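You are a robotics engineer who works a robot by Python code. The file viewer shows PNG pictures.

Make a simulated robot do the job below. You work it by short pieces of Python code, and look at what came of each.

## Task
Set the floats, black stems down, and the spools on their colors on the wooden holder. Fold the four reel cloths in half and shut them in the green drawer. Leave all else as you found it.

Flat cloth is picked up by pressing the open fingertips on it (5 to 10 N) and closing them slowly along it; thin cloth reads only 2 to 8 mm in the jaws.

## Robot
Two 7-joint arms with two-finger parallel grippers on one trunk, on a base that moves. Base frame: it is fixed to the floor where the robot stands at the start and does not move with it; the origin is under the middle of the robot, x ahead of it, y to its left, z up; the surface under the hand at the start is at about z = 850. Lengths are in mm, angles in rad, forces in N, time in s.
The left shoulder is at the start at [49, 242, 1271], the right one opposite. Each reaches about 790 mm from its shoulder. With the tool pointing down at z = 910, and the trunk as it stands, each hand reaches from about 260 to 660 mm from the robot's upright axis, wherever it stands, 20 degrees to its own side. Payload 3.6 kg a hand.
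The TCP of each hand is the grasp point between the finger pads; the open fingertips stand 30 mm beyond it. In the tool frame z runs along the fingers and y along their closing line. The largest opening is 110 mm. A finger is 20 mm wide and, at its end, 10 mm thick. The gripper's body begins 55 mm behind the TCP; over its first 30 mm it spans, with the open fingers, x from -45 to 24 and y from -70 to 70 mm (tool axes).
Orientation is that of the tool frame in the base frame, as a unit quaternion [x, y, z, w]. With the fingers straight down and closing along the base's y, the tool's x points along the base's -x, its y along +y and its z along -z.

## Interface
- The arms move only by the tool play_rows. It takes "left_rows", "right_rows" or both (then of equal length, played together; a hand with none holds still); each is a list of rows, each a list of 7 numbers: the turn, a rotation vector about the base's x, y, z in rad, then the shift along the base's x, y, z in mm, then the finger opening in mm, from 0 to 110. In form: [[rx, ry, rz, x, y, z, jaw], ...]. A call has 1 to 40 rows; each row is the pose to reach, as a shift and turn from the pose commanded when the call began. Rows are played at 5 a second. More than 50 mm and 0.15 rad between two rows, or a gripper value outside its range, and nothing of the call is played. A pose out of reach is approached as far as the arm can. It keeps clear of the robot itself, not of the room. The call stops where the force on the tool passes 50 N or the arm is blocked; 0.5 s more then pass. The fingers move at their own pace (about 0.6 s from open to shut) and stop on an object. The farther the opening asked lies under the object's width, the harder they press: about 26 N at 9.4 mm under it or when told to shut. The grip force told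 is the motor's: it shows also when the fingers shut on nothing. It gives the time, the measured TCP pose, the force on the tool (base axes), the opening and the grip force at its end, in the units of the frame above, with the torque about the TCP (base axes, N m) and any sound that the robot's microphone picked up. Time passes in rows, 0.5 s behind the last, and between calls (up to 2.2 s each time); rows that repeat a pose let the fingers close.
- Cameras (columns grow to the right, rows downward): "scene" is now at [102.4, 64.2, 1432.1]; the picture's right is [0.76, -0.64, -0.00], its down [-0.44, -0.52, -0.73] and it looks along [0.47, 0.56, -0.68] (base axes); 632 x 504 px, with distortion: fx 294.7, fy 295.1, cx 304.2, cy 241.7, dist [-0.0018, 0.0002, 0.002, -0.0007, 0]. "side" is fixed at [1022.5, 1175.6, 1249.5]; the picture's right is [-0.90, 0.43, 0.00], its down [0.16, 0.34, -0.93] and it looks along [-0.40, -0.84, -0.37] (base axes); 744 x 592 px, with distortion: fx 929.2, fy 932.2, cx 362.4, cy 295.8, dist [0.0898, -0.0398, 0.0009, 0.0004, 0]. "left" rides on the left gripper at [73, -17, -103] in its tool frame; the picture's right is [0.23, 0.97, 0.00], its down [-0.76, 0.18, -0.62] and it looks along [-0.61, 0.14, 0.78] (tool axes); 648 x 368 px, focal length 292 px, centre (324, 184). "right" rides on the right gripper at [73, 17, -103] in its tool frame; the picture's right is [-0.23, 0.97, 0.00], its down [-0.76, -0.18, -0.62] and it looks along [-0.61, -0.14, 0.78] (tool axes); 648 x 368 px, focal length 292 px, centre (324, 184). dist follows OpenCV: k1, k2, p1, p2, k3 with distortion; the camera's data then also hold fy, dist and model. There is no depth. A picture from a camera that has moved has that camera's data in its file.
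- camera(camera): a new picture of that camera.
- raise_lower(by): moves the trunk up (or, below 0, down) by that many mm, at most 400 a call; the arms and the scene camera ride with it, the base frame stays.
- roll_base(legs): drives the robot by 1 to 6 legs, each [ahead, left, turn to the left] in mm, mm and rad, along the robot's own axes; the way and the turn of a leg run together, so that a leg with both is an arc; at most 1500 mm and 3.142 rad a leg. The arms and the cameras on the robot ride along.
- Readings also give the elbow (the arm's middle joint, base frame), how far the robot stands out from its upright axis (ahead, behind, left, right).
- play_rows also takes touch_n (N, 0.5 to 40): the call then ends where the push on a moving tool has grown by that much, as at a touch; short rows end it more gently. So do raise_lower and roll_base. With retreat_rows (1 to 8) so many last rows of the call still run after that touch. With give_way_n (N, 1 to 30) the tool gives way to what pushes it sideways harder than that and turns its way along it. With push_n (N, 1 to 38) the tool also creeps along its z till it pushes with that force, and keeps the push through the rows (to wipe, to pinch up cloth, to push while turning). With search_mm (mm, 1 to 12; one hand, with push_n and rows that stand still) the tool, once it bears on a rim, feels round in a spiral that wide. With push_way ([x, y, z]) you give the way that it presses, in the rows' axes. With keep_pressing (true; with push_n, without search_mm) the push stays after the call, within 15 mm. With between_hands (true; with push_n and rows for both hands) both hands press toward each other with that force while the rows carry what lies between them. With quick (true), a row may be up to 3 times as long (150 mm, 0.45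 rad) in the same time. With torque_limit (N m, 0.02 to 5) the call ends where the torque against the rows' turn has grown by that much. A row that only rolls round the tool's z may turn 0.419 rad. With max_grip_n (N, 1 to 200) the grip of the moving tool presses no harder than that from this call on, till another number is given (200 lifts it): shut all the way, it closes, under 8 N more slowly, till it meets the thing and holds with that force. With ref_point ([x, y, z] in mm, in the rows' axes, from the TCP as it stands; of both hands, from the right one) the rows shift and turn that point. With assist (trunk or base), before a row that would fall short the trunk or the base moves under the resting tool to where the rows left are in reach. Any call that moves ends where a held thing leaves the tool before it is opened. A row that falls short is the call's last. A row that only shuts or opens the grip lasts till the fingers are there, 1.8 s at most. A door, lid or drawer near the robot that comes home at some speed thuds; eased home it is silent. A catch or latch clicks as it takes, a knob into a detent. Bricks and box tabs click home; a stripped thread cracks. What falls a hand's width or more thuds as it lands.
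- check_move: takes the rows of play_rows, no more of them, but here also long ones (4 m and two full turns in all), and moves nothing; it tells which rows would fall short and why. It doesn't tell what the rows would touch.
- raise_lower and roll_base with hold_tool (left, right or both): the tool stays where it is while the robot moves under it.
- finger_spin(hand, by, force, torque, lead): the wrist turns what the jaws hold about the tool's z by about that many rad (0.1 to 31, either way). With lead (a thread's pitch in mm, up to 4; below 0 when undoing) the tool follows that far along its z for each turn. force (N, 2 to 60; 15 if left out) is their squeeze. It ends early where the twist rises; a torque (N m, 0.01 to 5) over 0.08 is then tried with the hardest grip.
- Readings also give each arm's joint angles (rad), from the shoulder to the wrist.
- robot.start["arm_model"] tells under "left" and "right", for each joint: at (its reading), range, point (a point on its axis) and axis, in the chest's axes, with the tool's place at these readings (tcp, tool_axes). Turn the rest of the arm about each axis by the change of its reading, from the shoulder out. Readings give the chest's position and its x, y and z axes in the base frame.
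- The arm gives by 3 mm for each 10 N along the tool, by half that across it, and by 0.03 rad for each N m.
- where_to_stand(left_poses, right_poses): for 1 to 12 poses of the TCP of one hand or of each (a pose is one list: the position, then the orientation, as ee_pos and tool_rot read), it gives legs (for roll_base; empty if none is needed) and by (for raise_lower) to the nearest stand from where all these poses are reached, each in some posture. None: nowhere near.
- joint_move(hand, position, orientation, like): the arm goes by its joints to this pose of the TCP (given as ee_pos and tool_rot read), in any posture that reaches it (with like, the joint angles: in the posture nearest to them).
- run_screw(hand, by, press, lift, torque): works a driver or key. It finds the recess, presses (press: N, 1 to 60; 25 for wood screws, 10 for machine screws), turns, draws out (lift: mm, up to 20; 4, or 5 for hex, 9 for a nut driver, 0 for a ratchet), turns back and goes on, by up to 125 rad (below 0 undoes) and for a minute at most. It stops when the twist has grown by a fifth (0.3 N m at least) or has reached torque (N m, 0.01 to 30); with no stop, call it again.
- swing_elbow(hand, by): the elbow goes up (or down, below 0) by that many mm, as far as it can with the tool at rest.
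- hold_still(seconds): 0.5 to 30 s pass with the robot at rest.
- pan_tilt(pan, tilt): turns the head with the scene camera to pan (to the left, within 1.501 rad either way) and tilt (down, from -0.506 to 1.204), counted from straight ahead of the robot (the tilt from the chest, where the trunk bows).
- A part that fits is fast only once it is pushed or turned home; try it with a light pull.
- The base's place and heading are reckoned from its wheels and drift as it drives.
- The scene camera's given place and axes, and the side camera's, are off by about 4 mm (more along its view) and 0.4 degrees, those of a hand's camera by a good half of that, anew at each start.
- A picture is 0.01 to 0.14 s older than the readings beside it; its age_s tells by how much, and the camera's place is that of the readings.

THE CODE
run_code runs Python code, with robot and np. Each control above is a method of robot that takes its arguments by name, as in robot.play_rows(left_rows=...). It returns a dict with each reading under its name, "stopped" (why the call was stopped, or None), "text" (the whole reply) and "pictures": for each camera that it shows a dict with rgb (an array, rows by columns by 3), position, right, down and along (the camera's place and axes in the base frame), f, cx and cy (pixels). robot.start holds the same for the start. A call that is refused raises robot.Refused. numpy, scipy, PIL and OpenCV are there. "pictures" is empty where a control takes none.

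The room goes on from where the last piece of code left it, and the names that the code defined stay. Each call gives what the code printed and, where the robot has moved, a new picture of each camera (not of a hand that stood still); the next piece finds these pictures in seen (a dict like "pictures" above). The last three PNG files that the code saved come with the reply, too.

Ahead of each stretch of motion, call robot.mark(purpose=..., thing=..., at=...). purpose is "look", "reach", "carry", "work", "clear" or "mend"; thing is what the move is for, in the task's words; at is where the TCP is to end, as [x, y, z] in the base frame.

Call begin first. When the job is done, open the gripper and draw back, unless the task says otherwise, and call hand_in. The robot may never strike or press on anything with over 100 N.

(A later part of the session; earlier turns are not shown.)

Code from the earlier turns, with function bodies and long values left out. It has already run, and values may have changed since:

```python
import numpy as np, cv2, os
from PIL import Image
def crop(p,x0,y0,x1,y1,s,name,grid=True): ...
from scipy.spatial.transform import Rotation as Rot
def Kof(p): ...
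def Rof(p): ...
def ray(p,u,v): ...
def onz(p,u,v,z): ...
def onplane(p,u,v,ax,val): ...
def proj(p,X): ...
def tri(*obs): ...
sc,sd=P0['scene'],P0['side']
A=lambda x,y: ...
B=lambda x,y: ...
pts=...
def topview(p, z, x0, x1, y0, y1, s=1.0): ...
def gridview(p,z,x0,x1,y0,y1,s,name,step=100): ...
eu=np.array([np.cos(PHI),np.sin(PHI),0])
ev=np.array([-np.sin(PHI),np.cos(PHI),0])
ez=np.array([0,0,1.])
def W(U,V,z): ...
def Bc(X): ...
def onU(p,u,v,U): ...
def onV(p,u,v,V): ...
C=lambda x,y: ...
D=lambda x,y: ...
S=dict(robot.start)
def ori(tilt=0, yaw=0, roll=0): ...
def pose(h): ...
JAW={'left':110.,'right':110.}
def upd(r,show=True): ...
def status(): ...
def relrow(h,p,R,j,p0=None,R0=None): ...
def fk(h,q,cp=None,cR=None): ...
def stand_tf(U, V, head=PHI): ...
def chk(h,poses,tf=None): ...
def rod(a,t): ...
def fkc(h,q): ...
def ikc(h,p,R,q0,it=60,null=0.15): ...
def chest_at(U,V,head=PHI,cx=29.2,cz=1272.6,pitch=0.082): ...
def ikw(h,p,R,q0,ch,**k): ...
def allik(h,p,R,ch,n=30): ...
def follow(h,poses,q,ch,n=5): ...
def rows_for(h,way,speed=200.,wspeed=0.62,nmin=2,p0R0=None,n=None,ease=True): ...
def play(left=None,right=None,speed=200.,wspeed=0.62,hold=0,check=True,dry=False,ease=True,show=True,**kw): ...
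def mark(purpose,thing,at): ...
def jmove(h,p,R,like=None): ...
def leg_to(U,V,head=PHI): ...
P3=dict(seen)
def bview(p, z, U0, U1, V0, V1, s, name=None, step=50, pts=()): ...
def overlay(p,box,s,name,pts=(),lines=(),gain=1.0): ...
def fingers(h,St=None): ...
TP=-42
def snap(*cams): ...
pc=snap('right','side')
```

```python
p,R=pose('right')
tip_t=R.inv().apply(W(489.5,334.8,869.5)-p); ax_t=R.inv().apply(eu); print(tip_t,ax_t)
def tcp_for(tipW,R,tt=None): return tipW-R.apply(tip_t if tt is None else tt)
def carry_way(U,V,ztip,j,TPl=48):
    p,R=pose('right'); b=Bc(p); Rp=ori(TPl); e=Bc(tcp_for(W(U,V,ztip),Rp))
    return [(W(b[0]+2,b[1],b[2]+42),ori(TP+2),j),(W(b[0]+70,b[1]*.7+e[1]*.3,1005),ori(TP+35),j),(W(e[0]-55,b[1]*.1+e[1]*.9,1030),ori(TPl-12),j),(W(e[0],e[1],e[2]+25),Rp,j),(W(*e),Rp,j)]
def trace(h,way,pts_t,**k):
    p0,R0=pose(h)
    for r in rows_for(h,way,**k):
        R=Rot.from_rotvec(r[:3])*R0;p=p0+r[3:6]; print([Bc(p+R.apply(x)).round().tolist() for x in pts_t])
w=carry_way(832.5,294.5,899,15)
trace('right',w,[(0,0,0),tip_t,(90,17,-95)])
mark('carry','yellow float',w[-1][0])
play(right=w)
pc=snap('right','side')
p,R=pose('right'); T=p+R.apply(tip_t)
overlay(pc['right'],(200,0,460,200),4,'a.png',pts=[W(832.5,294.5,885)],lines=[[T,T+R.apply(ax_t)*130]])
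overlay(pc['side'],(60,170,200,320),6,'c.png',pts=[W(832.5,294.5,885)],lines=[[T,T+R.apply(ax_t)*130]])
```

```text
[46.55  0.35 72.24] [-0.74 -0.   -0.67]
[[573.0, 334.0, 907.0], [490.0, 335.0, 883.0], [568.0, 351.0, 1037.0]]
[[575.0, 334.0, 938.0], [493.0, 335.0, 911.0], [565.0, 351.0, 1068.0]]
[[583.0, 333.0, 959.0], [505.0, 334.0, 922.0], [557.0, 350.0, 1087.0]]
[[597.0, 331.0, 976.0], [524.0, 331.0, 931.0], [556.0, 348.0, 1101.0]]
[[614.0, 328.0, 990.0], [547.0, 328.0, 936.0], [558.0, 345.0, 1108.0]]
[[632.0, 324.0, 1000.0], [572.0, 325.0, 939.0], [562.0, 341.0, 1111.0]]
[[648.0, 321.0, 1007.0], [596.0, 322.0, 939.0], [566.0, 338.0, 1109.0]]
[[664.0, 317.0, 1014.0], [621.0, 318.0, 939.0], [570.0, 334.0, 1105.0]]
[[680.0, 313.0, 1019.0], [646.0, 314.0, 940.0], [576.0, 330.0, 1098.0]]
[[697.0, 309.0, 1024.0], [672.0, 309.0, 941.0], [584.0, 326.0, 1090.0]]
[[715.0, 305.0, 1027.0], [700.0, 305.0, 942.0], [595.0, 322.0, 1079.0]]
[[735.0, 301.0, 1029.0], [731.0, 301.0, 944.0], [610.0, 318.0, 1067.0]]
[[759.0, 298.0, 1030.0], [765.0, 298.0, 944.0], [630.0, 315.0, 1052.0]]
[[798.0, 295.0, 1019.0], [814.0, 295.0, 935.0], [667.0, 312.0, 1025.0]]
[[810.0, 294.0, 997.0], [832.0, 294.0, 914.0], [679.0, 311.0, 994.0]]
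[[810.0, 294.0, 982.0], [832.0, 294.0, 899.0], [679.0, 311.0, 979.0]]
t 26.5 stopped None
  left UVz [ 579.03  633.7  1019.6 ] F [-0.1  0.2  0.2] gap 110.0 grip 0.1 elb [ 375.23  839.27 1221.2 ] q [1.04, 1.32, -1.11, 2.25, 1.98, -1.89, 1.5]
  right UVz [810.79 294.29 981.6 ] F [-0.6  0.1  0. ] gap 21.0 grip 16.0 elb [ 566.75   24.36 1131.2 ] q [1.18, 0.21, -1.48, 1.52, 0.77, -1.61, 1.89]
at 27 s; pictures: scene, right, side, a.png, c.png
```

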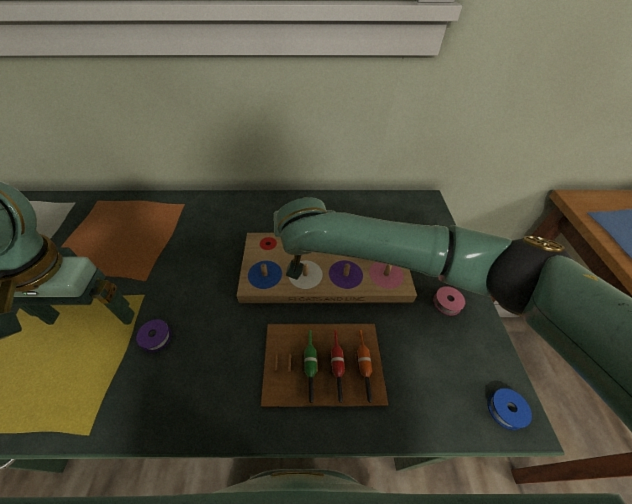

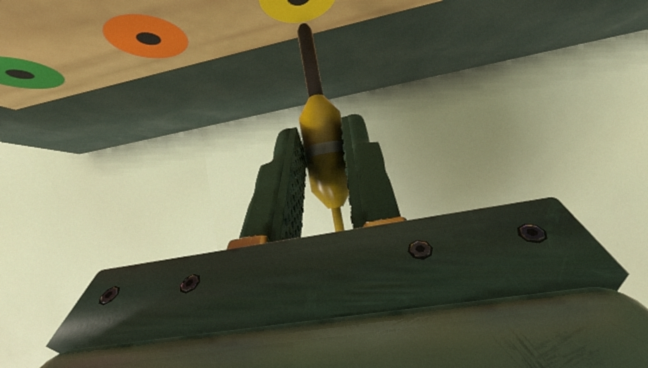

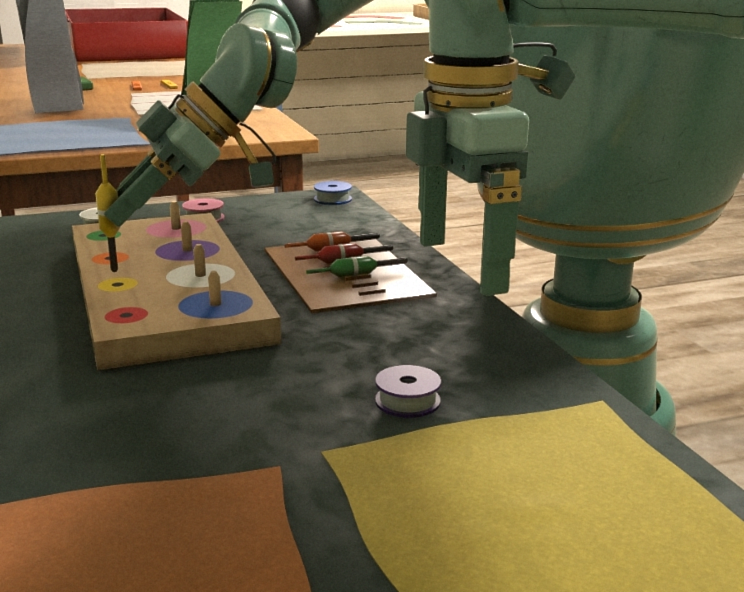

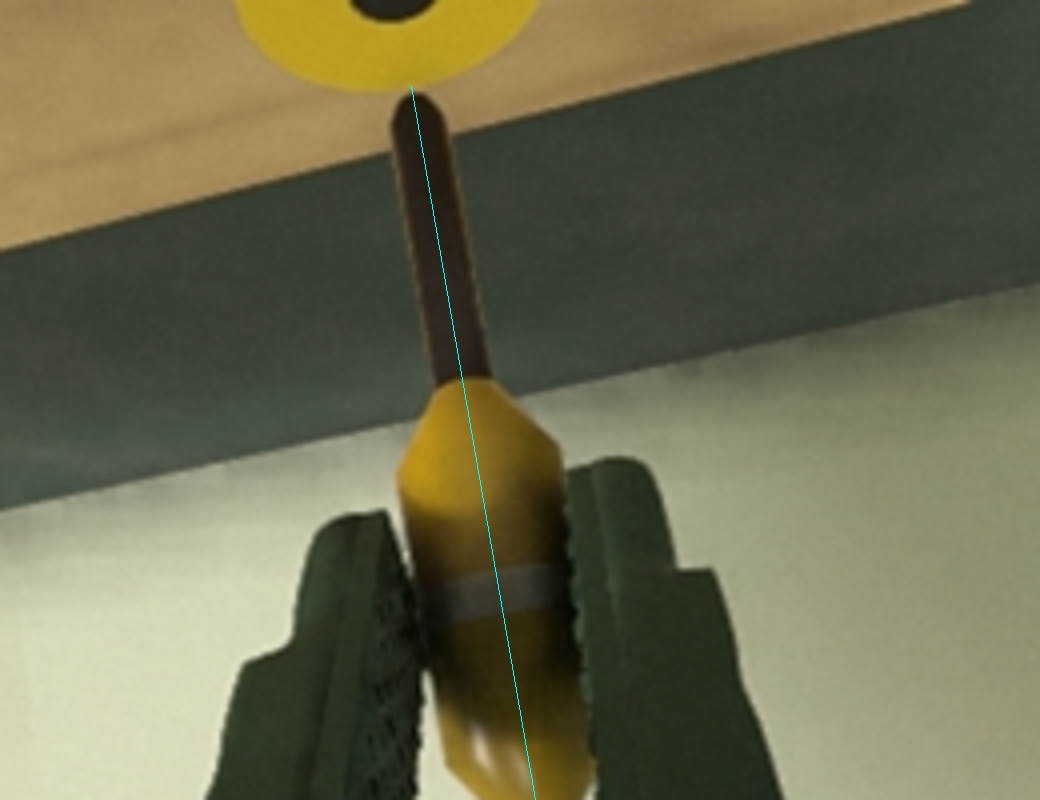

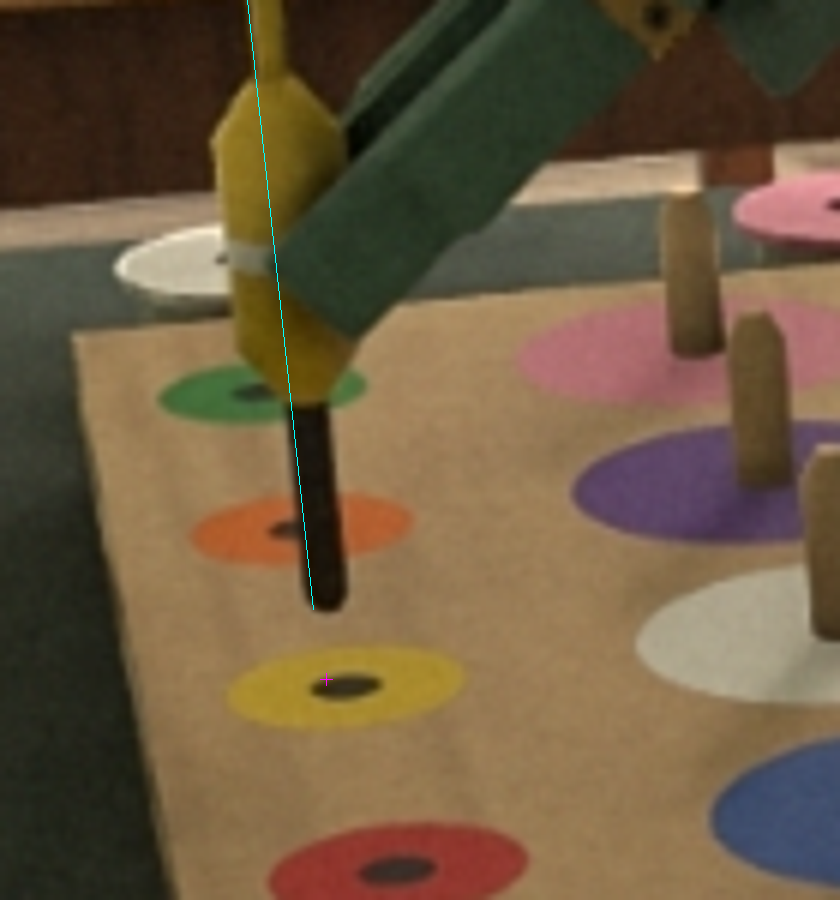

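```python
def blob(p,uv,rad,thr=None):
    g=np.asarray(p['rgb']).astype(float).max(2); u,v=int(round(uv[0])),int(round(uv[1]))
    y0,x0=max(v-rad,0),max(u-rad,0); sub=g[y0:v+rad+1,x0:u+rad+1]
    lo=np.percentile(sub,1); hi=np.median(sub); t=thr or (lo+hi)/2
    n,lab,st,cen=cv2.connectedComponentsWithStats((sub<t).astype(np.uint8))
    k=1+int(np.argmin([np.hypot(*(cen[i]+[x0,y0]-uv))+(100 if st[i,4]<6 else 0) for i in range(1,n)]))
    m=cv2.dilate((lab==k).astype(np.uint8),np.ones((3,3)))>0; w=np.clip((hi-sub)/(hi-lo),0,1)*m; w=np.clip((w-.2)/.6,0,1)
    yy,xx=np.mgrid[:sub.shape[0],:sub.shape[1]]; return np.array([(w*xx).sum()/w.sum()+x0,(w*yy).sum()/w.sum()+y0])
HS={k:blob(sd,np.array(B(*pts[n][1])[1:]),9) for k,n in dict(red='red',yellow='yel',orange='ora',green='grn').items()}
print(HS)
hr=pc['right'];sp=pc['side']
Ho=tri((hr,*blob(hr,(148,38),22)),(sp,*HS['orange'])); Hg=tri((hr,*blob(hr,(19,74),18)),(sp,*HS['green'])); Hy=tri((hr,297.6,-1),(sp,*HS['yellow']))
Tt=tri((hr,303.4,22.6),(sp,60+326/6-.42,170+613/6-.42))
for n,x in dict(orange=Ho,green=Hg,yellow=Hy,tip=Tt).items(): print(n,Bc(x[0]),x[1])
print('model tip',Bc(T))
```

```text
{'red': array([125.83, 314.68]), 'yellow': array([117.16, 284.03]), 'orange': array([109.77, 257.63]), 'green': array([103.26, 234.92])}
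orange [830.   206.93 885.94] [1.7, 1.7]
green [829.82 119.8  886.77] [1.5, 1.5]
yellow [830.64 294.87 885.43] [2.4, 2.4]
tip [832.03 295.38 899.17] [1.3, 1.3]
model tip [833.49 294.45 898.71]
at 27 s; pictures: none, as the robot has not moved
```

```python
b=Bc(pose('right')[0]); Rp=ori(48)
e=b+[-1.8,-0.8,0]
mark('carry','yellow float',W(e[0],e[1],e[2]-46))
play(right=[(W(e[0],e[1],e[2]-7),Rp,15),(W(e[0],e[1],e[2]-52),Rp,15)],speed=30,touch_n=2.5,ease=False)
p,R=pose('right'); T=p+R.apply(tip_t); print('tip',Bc(T))
pc=snap('right','side')
overlay(pc['side'],(60,170,200,320),6,'c.png',lines=[[T,T+R.apply(ax_t)*130]])
```

```text
t 28.9 stopped stopped in row 8 (right hand): the force on the tool changed by as much as was asked; the commanded pose now lies on the row's line, as far along as the tool got
  left UVz [ 578.74  633.66 1019.6 ] F [-0.1 -0.2  0.4] gap 110.0 grip 0.0 elb [ 375.23  839.27 1221.2 ] q [1.04, 1.32, -1.11, 2.24, 1.97, -1.88, 1.5]
  right UVz [808.72 293.96 942.8 ] F [0.2 0.  1.7] gap 21.0 grip 15.8 elb [ 559.22   29.67 1118.  ] q [1.14, 0.2, -1.53, 1.45, 0.67, -1.51, 1.91]
tip [831.38 294.64 859.9 ]
at 29 s; pictures: scene, right, side, c.png
```

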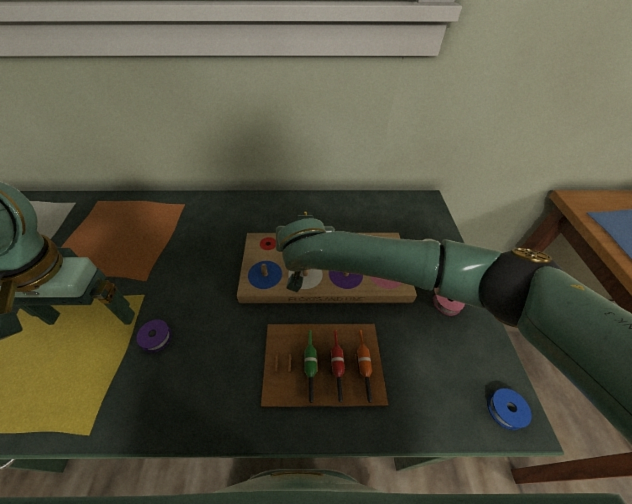

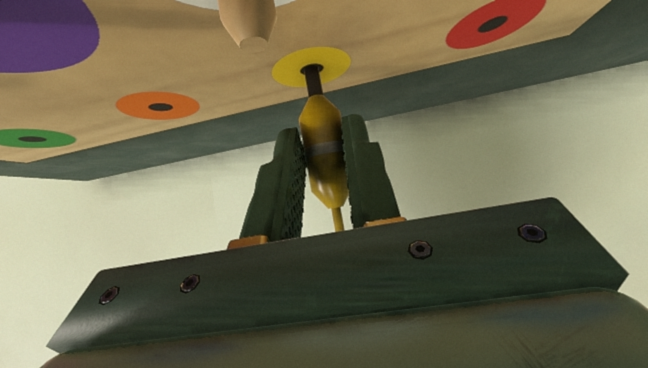

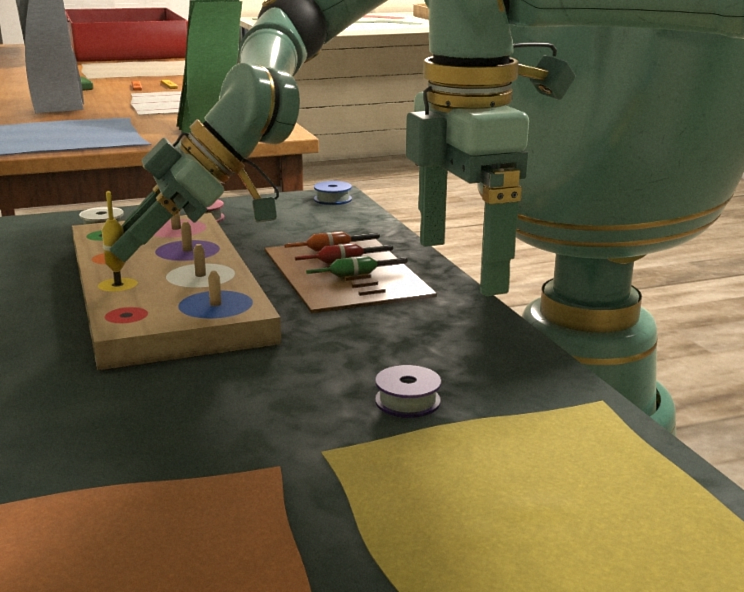

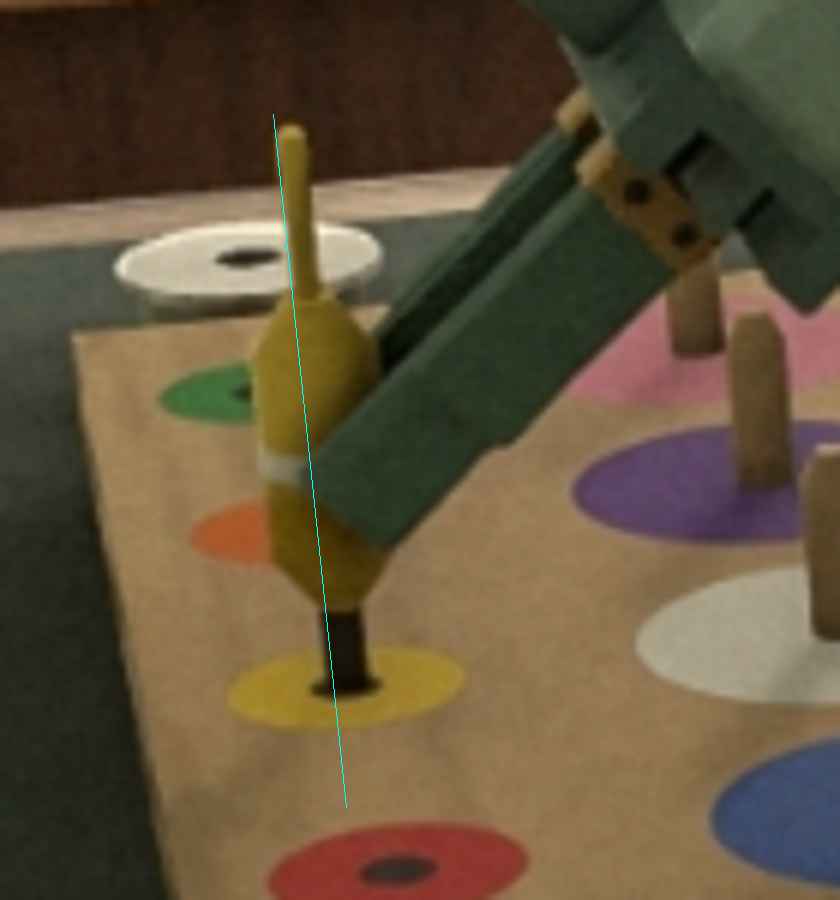

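```python
hr=pc['right']
HOLE={}
for k,uv,rad in[('red',(493,24),22),('orange',(160,106),16),('green',(31,139),16)]:
    c=blob(hr,uv,rad); X,e=tri((hr,*c),(sd,*HS[k])); HOLE[k]=Bc(X); print(k,c,Bc(X),e,Bc(onz(hr,*c,885.5)))
def release_to_float(name,nxt,Vn):
    p,R=pose('right'); b=Bc(p)
    mark('clear',name+' float',p-R.apply([0,0,45]))
    upd(robot.play_rows(right_rows=[[0,0,0,0,0,0,36]]),False); JAW['right']=36
    mark('reach',nxt+' float',W(572.5,Vn,918))
    play(right=[(p-R.apply([0,0,40]),R,36),(W(700,(b[1]+Vn)/2,1000),ori(10),36),(W(590,Vn,958),ori(TP+6),35),(W(572.5,Vn,918),ori(TP),35)])
    pc=snap('right','side')
    bview(pc['right'],869.5,470,610,Vn-60,Vn+60,5,'b.png',step=10,pts=[(489.5,Vn),(559,Vn)])
    return pc
pc=release_to_float('yellow','green',284.5)
```

```text
red [492.22  23.69] [830.43 385.37 885.03] [1.9, 1.9] [833.38 385.68 885.5 ]
orange [160.14 106.65] [829.62 207.19 885.96] [1.5, 1.5] [833.79 203.91 885.5 ]
green [ 31.92 138.71] [829.47 120.1  886.56] [1.2, 1.2] [834.02 113.82 885.5 ]
t 33.1 stopped None
  left UVz [ 578.82  633.77 1019.7 ] F [-0.2 -0.4  0.2] gap 110.0 grip 0.1 elb [ 375.12  839.35 1221.  ] q [1.04, 1.32, -1.11, 2.25, 1.97, -1.88, 1.5]
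  right UVz [572.21 284.64 918.4 ] F [-0.2 -0.6 -0.6] gap 35.8 grip 0.1 elb [ 556.05   39.28 1109.9 ] q [1.1, 0.16, -1.45, 1.29, 2.49, -2.21, 1.93]
at 33 s; pictures: scene, right, side, b.png
```

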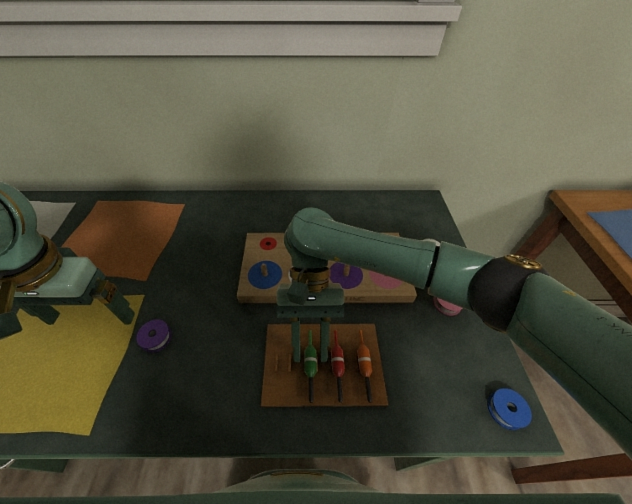

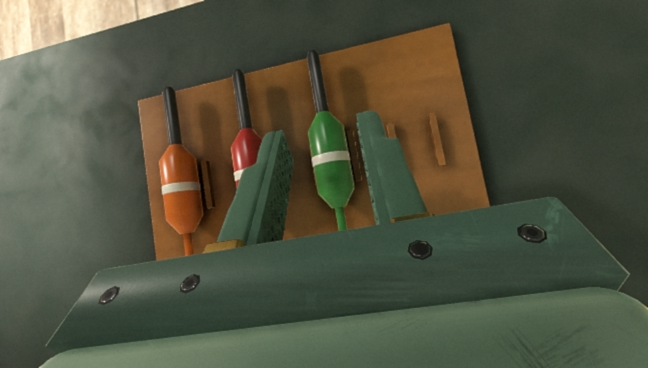

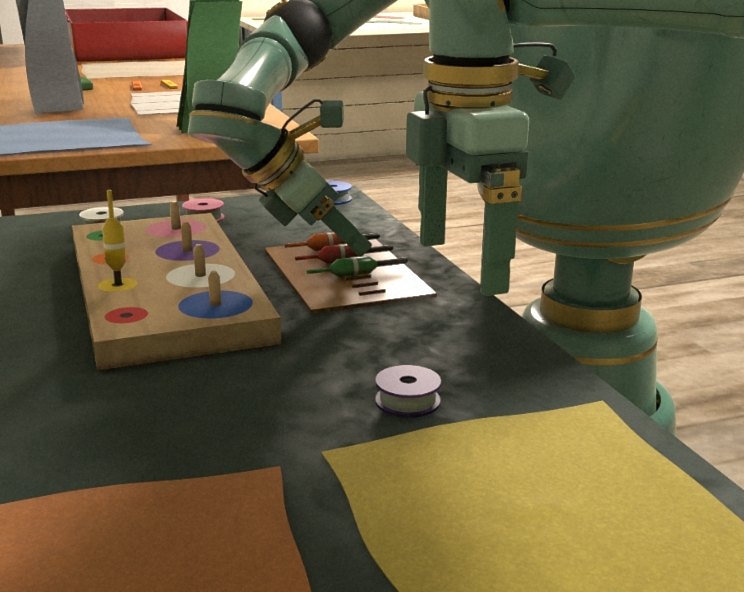

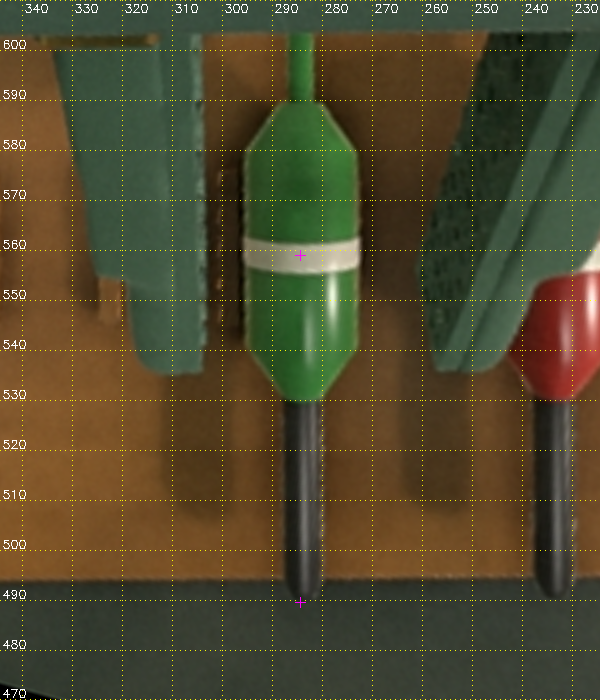

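```python
def grasp_carry(name,Vf,Uh,Vh):
    mark('reach',name+' float',W(572.5,Vf,892))
    play(right=[(W(572.5,Vf,892),ori(TP),35)],speed=60,touch_n=4,ease=False,show=False)
    if S['stopped']: status(); return
    upd(robot.play_rows(right_rows=[[0,0,0,0,0,0,15]])); JAW['right']=15
    if not 19<S['right_finger_gap']<24: return
    w=carry_way(Uh,Vh,894,15); mark('carry',name+' float',w[-1][0])
    play(right=w)
    return hover_check()
def hover_check():
    pc=snap('right','side')
    p,R=pose('right'); T=p+R.apply(tip_t); print('tip',Bc(T))
    overlay(pc['right'],(240,0,380,120),6,'a.png',lines=[[T-R.apply(ax_t)*12,T+R.apply(ax_t)*130]])
    overlay(pc['side'],(70,170,170,330),6,'c.png',lines=[[T-R.apply(ax_t)*12,T+R.apply(ax_t)*130]],pts=[onz(sd,*HS[k],885) for k in HS])
    return pc
pc=grasp_carry('green',284.2,831,114.5)
```

```text
t 35.2 stopped None
  left UVz [ 578.93  633.68 1019.6 ] F [-0.2 -0.5  0.1] gap 110.0 grip 0.1 elb [ 375.15  839.15 1222.  ] q [1.04, 1.32, -1.11, 2.24, 1.97, -1.88, 1.5]
  right UVz [573.39 283.96 892.  ] F [ 0.2 -0.7 -0.4] gap 21.0 grip 15.8 elb [ 545.22   46.23 1093.  ] q [1.03, 0.14, -1.41, 1.22, 2.4, -2.21, 1.88]
t 38.7 stopped None
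  left UVz [ 579.04  633.6  1019.6 ] F [-0.2 -0.1  0.2] gap 110.0 grip 0.0 elb [ 375.15  839.15 1222.  ] q [1.04, 1.32, -1.11, 2.24, 1.97, -1.88, 1.5]
  right UVz [808.39 113.83 977.5 ] F [-0.4  0.1  0.1] gap 21.0 grip 15.5 elb [ 486.67 -114.16 1103.1 ] q [0.9, 0.68, -1.12, 1.81, 0.68, -1.41, 1.51]
tip [830.89 114.77 894.56]
at 39 s; pictures: scene, right, side, a.png, c.png
```

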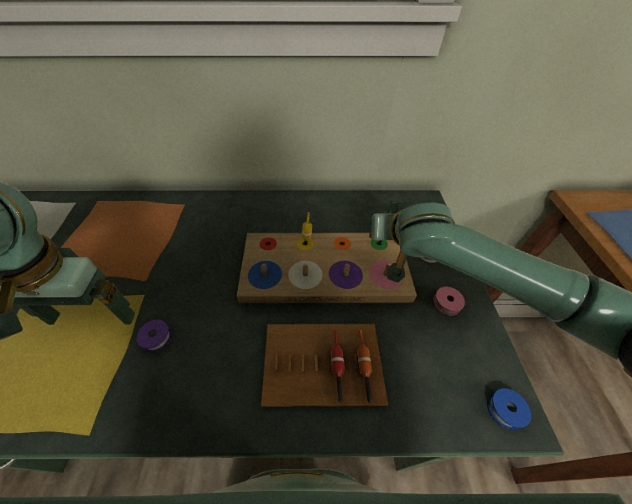

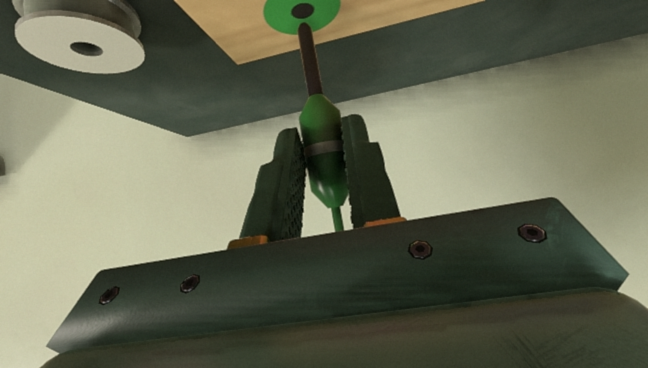

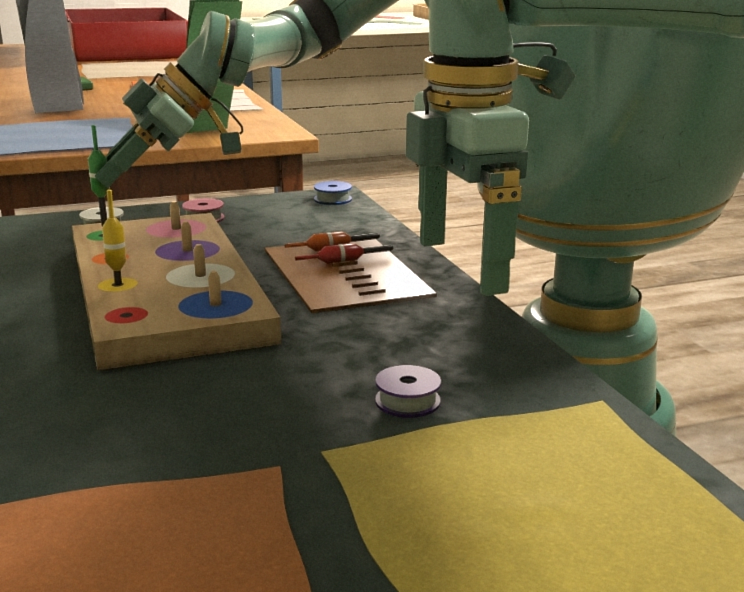

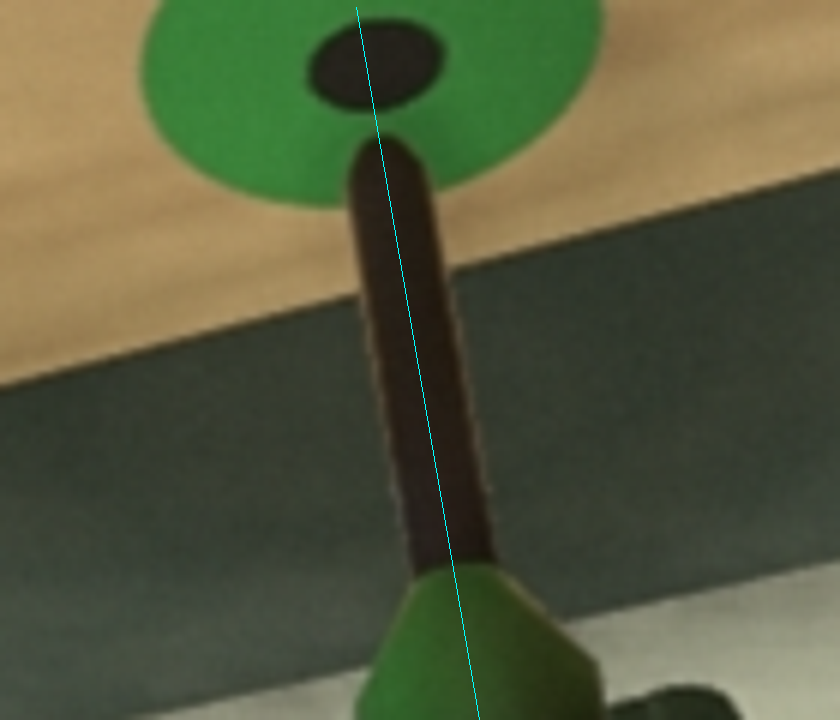

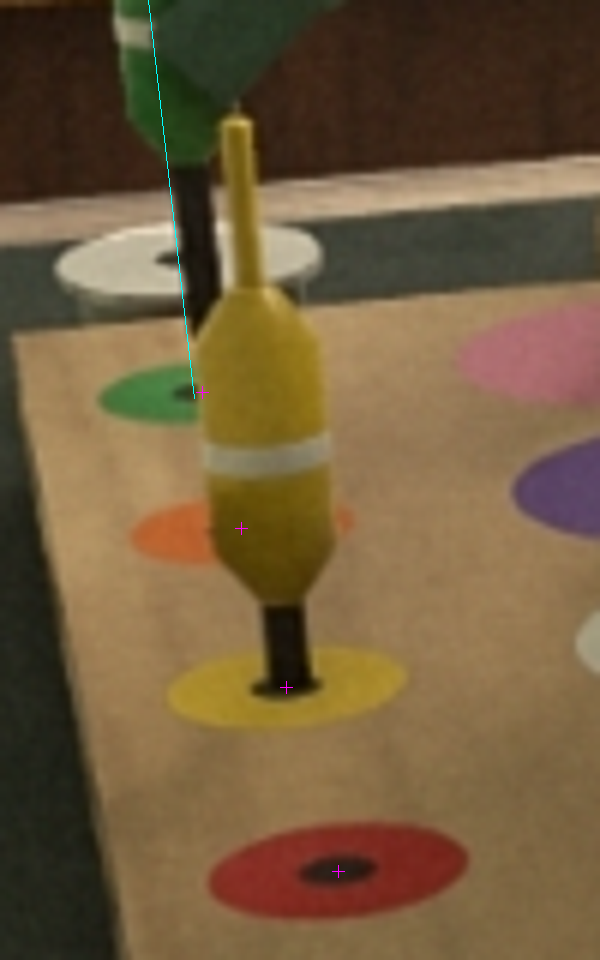

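```python
def insert_float(name,dU,dV):
    e=Bc(pose('right')[0])+[dU,dV,0]; Rp=ori(48)
    mark('carry',name+' float',W(e[0],e[1],943))
    play(right=[(W(e[0],e[1],e[2]-5),Rp,15),(W(e[0],e[1],936),Rp,15)],speed=30,touch_n=2.5,ease=False)
    p,R=pose('right'); T=Bc(p+R.apply(tip_t)); print('tip',T); return T[2]<865
if insert_float('green',1.3,0.3):
    Pg=snap('right')
    pc=release_to_float('green','orange',184.0)
```

```text
t 40.9 stopped stopped in row 7 (right hand): the force on the tool changed by as much as was asked; the commanded pose now lies on the row's line, as far along as the tool got
  left UVz [ 578.64  633.65 1019.7 ] F [-0.1 -0.1  0. ] gap 110.0 grip 0.1 elb [ 375.15  839.15 1222.  ] q [1.04, 1.32, -1.11, 2.24, 1.97, -1.88, 1.5]
  right UVz [809.79 114.79 944.3 ] F [-0.6  0.1  0.3] gap 21.0 grip 15.5 elb [ 482.64 -106.76 1089.9 ] q [0.85, 0.65, -1.14, 1.73, 0.59, -1.32, 1.5]
tip [832.12 114.96 861.31]
t 45.1 stopped None
  left UVz [ 578.85  633.57 1019.8 ] F [-0.2 -0.5  0.3] gap 110.0 grip 0.0 elb [ 375.23  839.27 1221.  ] q [1.04, 1.32, -1.11, 2.25, 1.97, -1.88, 1.5]
  right UVz [572.38 183.85 917.9 ] F [-0.2 -0.5 -0.6] gap 35.8 grip 0.1 elb [ 535.57  -48.6  1112.1 ] q [1.07, 0.45, -1.41, 1.5, 2.51, -2.27, 1.91]
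at 45 s; pictures: scene, right, side, b.png
```

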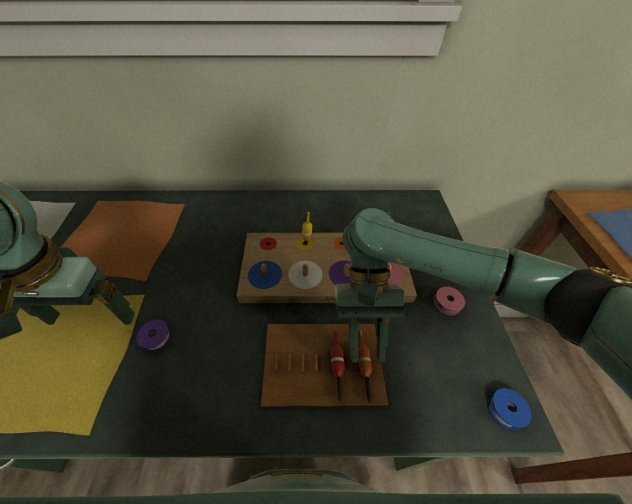

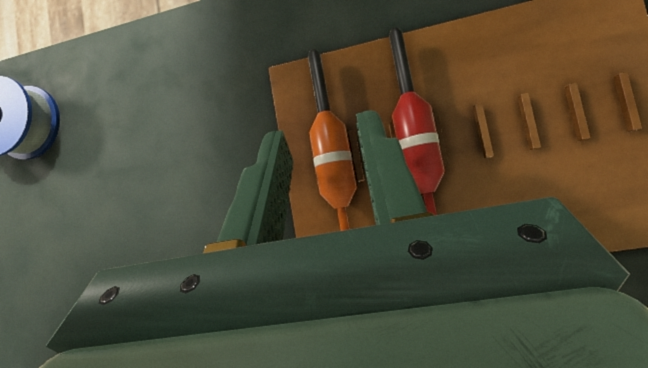

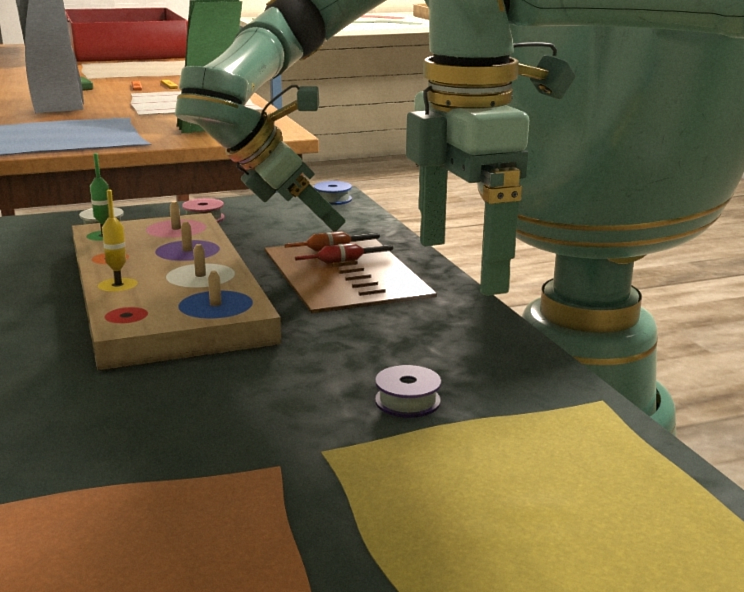

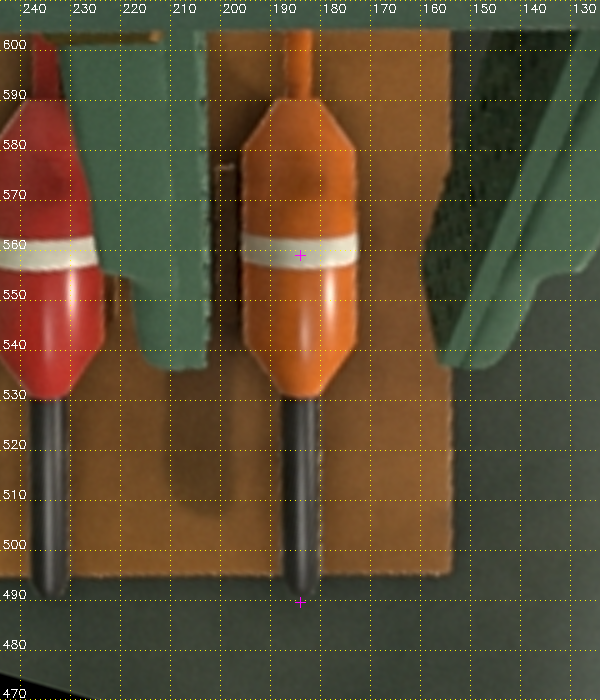

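```python
pc=grasp_carry('orange',184.0,831.7,204.7)
```

```text
t 47.1 stopped None
  left UVz [ 578.83  633.67 1019.6 ] F [-0.2 -0.5  0.2] gap 110.0 grip 0.1 elb [ 375.23  839.27 1221.  ] q [1.04, 1.32, -1.11, 2.25, 1.97, -1.88, 1.5]
  right UVz [572.45 184.06 892.2 ] F [-0.2 -0.4 -0.5] gap 21.0 grip 15.6 elb [ 528.7   -41.01 1097.8 ] q [1.01, 0.43, -1.39, 1.44, 2.44, -2.25, 1.84]
t 50.9 stopped None
  left UVz [ 578.85  633.57 1019.7 ] F [ 0.  -0.2  0.2] gap 110.0 grip 0.0 elb [ 375.23  839.27 1221.  ] q [1.04, 1.32, -1.11, 2.25, 1.97, -1.88, 1.5]
  right UVz [809.5 204.  977. ] F [-0.3  0.   0.7] gap 21.0 grip 15.5 elb [ 525.5  -47.6 1096.9] q [0.99, 0.45, -1.24, 1.7, 0.68, -1.57, 1.68]
tip [831.8  204.45 894.01]
at 51 s; pictures: scene, right, side, a.png, c.png
```

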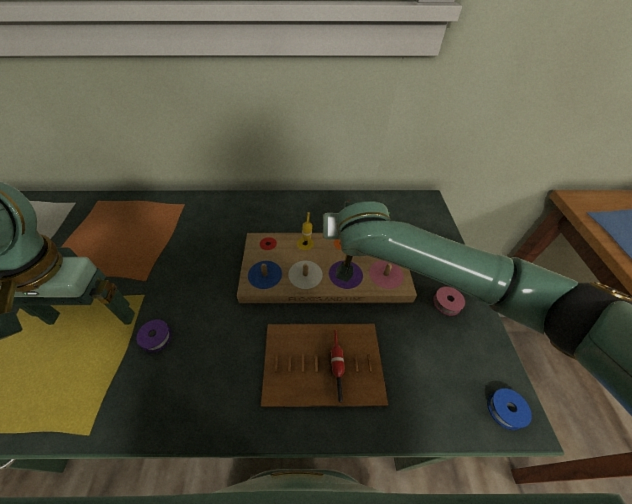

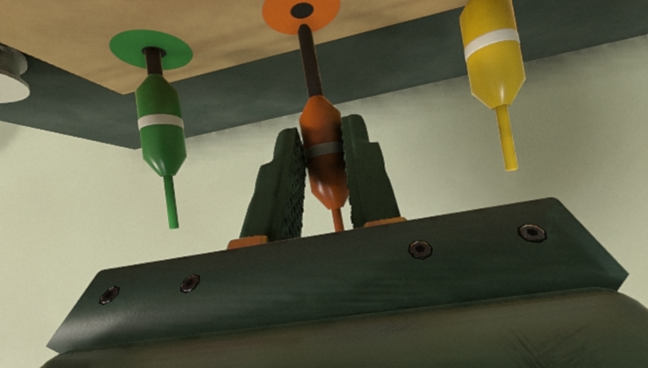

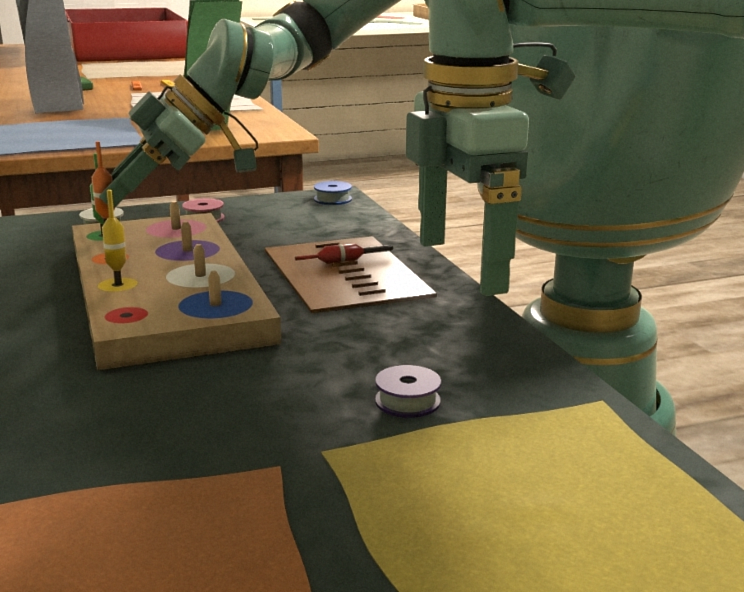

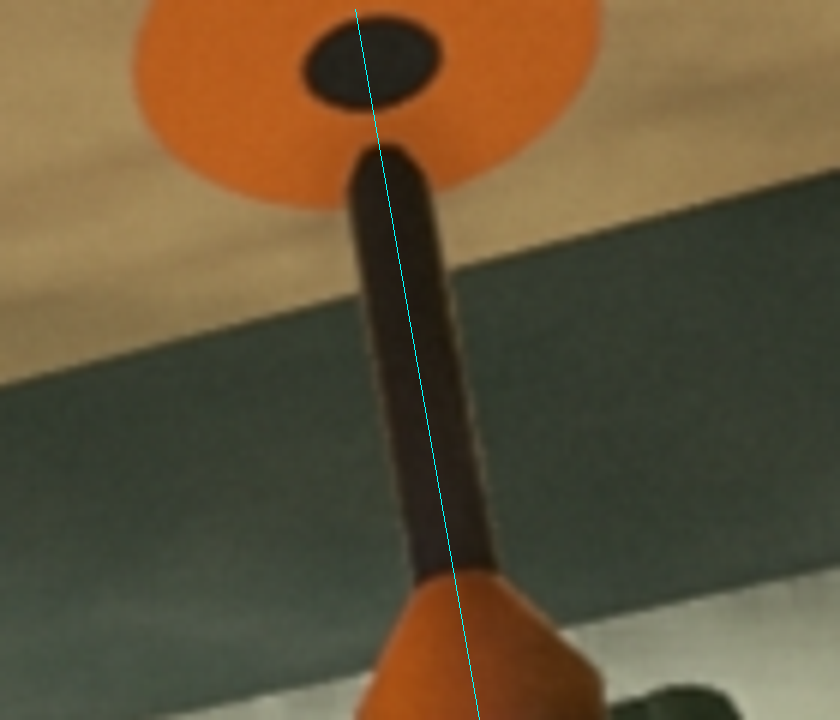

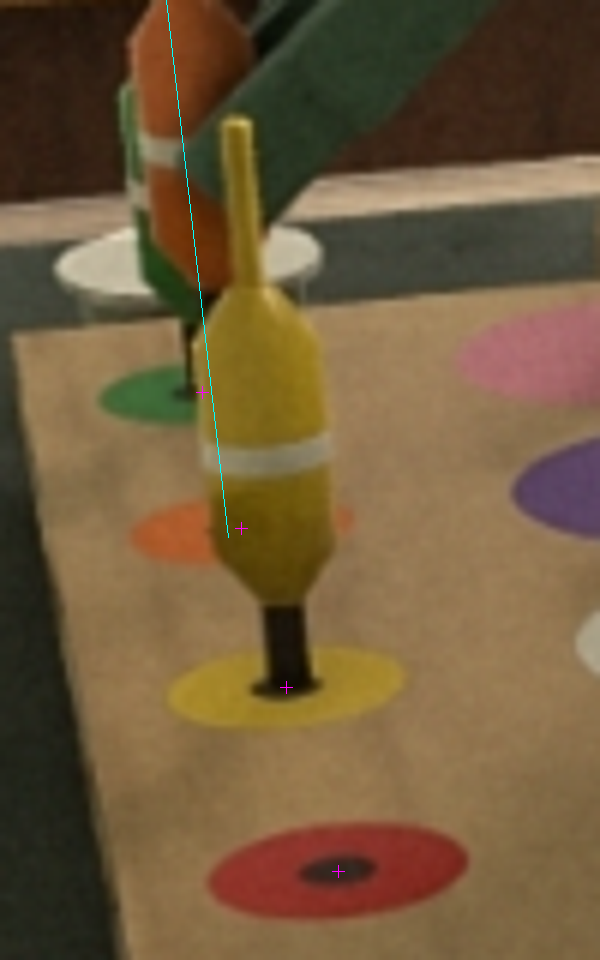

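```python
if insert_float('orange',0,0):
    Po=snap('right')
    pc=release_to_float('orange','red',234.2)
```

```text
t 53.1 stopped stopped in row 7 (right hand): the force on the tool changed by as much as was asked; the commanded pose now lies on the row's line, as far along as the tool got
  left UVz [ 578.74  633.66 1019.6 ] F [ 0.  -0.1 -0.2] gap 110.0 grip 0.0 elb [ 375.03  839.34 1222.  ] q [1.04, 1.32, -1.11, 2.24, 1.97, -1.88, 1.5]
  right UVz [810.01 203.95 943.4 ] F [-0.3  0.5  0.2] gap 21.0 grip 15.9 elb [ 520.3   -45.16 1090.1 ] q [0.96, 0.44, -1.28, 1.63, 0.59, -1.46, 1.67]
tip [832.15 204.65 860.36]
t 57.3 stopped None
  left UVz [ 578.93  633.68 1019.6 ] F [ 0.1  0.  -0.2] gap 110.0 grip 0.1 elb [ 375.03  839.34 1222.  ] q [1.04, 1.32, -1.11, 2.24, 1.97, -1.88, 1.5]
  right UVz [572.62 234.48 918.2 ] F [-0.3 -0.3 -0.3] gap 35.8 grip 0.0 elb [ 541.79   -4.65 1100.  ] q [1.04, 0.3, -1.36, 1.41, 2.49, -2.31, 1.99]
at 57 s; pictures: scene, right, side, b.png
```

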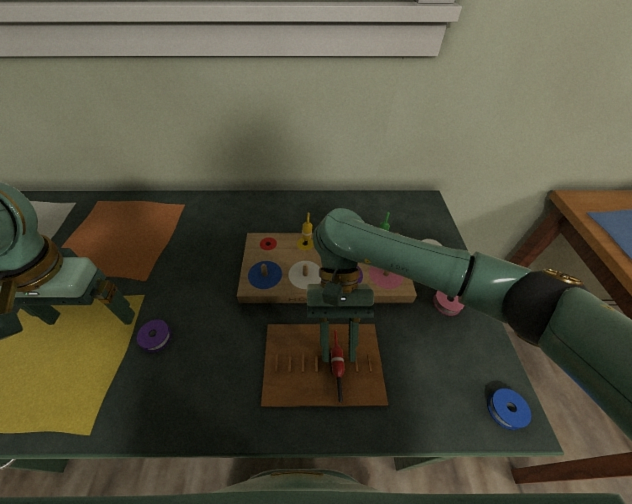

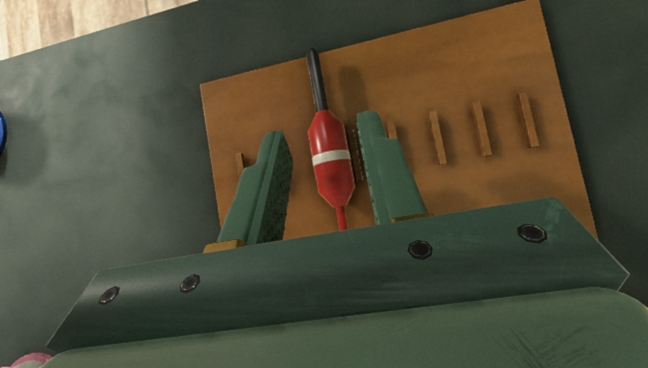

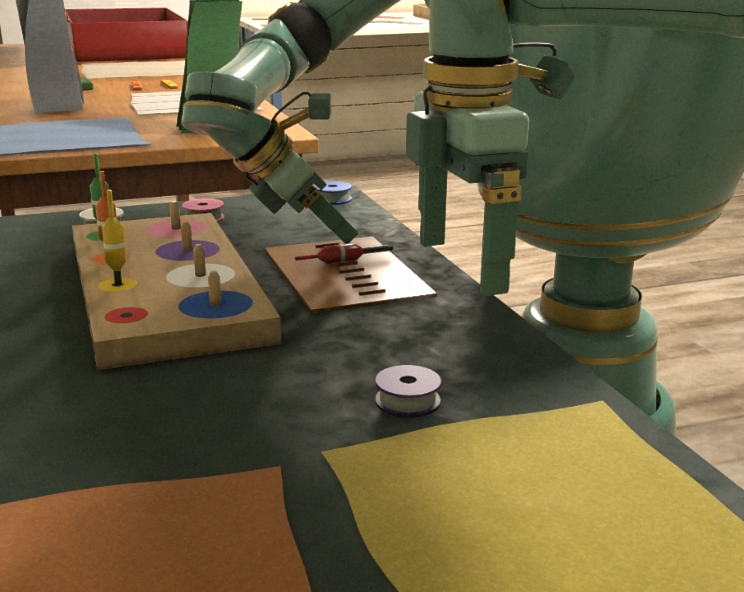

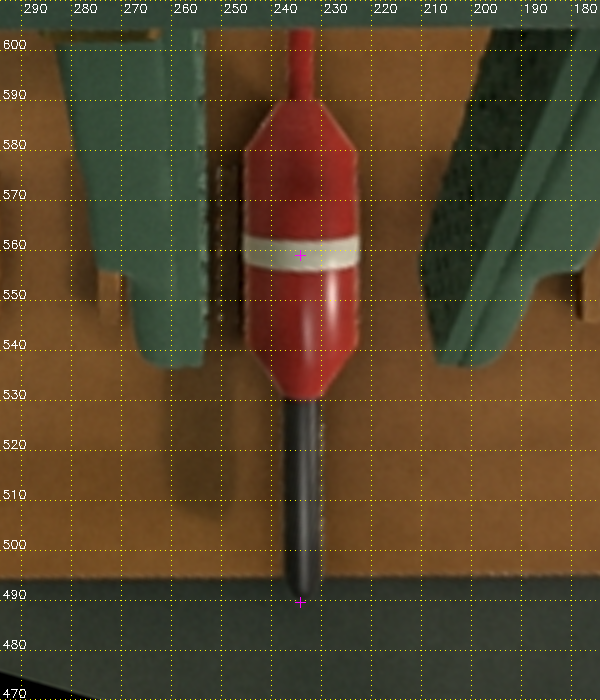

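```python
pc=grasp_carry('red',234.0,831.3,384.5)
```

```text
t 59.3 stopped None
  left UVz [ 578.92  633.78 1019.6 ] F [ 0.   0.  -0.3] gap 110.0 grip 0.1 elb [ 375.03  839.34 1222.  ] q [1.04, 1.32, -1.11, 2.24, 1.97, -1.88, 1.5]
  right UVz [572.92 233.61 891.5 ] F [ 0.1 -0.7  0.7] gap 21.0 grip 15.7 elb [ 534.13    2.75 1086.  ] q [0.99, 0.28, -1.35, 1.33, 2.42, -2.3, 1.91]
t 63.1 stopped None
  left UVz [ 578.93  633.68 1019.6 ] F [ 0.2 -0.3 -0.2] gap 110.0 grip 0.0 elb [ 375.03  839.34 1222.  ] q [1.04, 1.32, -1.11, 2.24, 1.97, -1.88, 1.5]
  right UVz [808.63 383.99 976.6 ] F [-0.4  0.3  0.1] gap 21.0 grip 15.9 elb [ 562.03  114.49 1130.1 ] q [1.17, -0.08, -1.47, 1.22, 0.72, -1.59, 1.88]
tip [831.31 384.57 893.71]
at 63 s; pictures: scene, right, side, a.png, c.png
```

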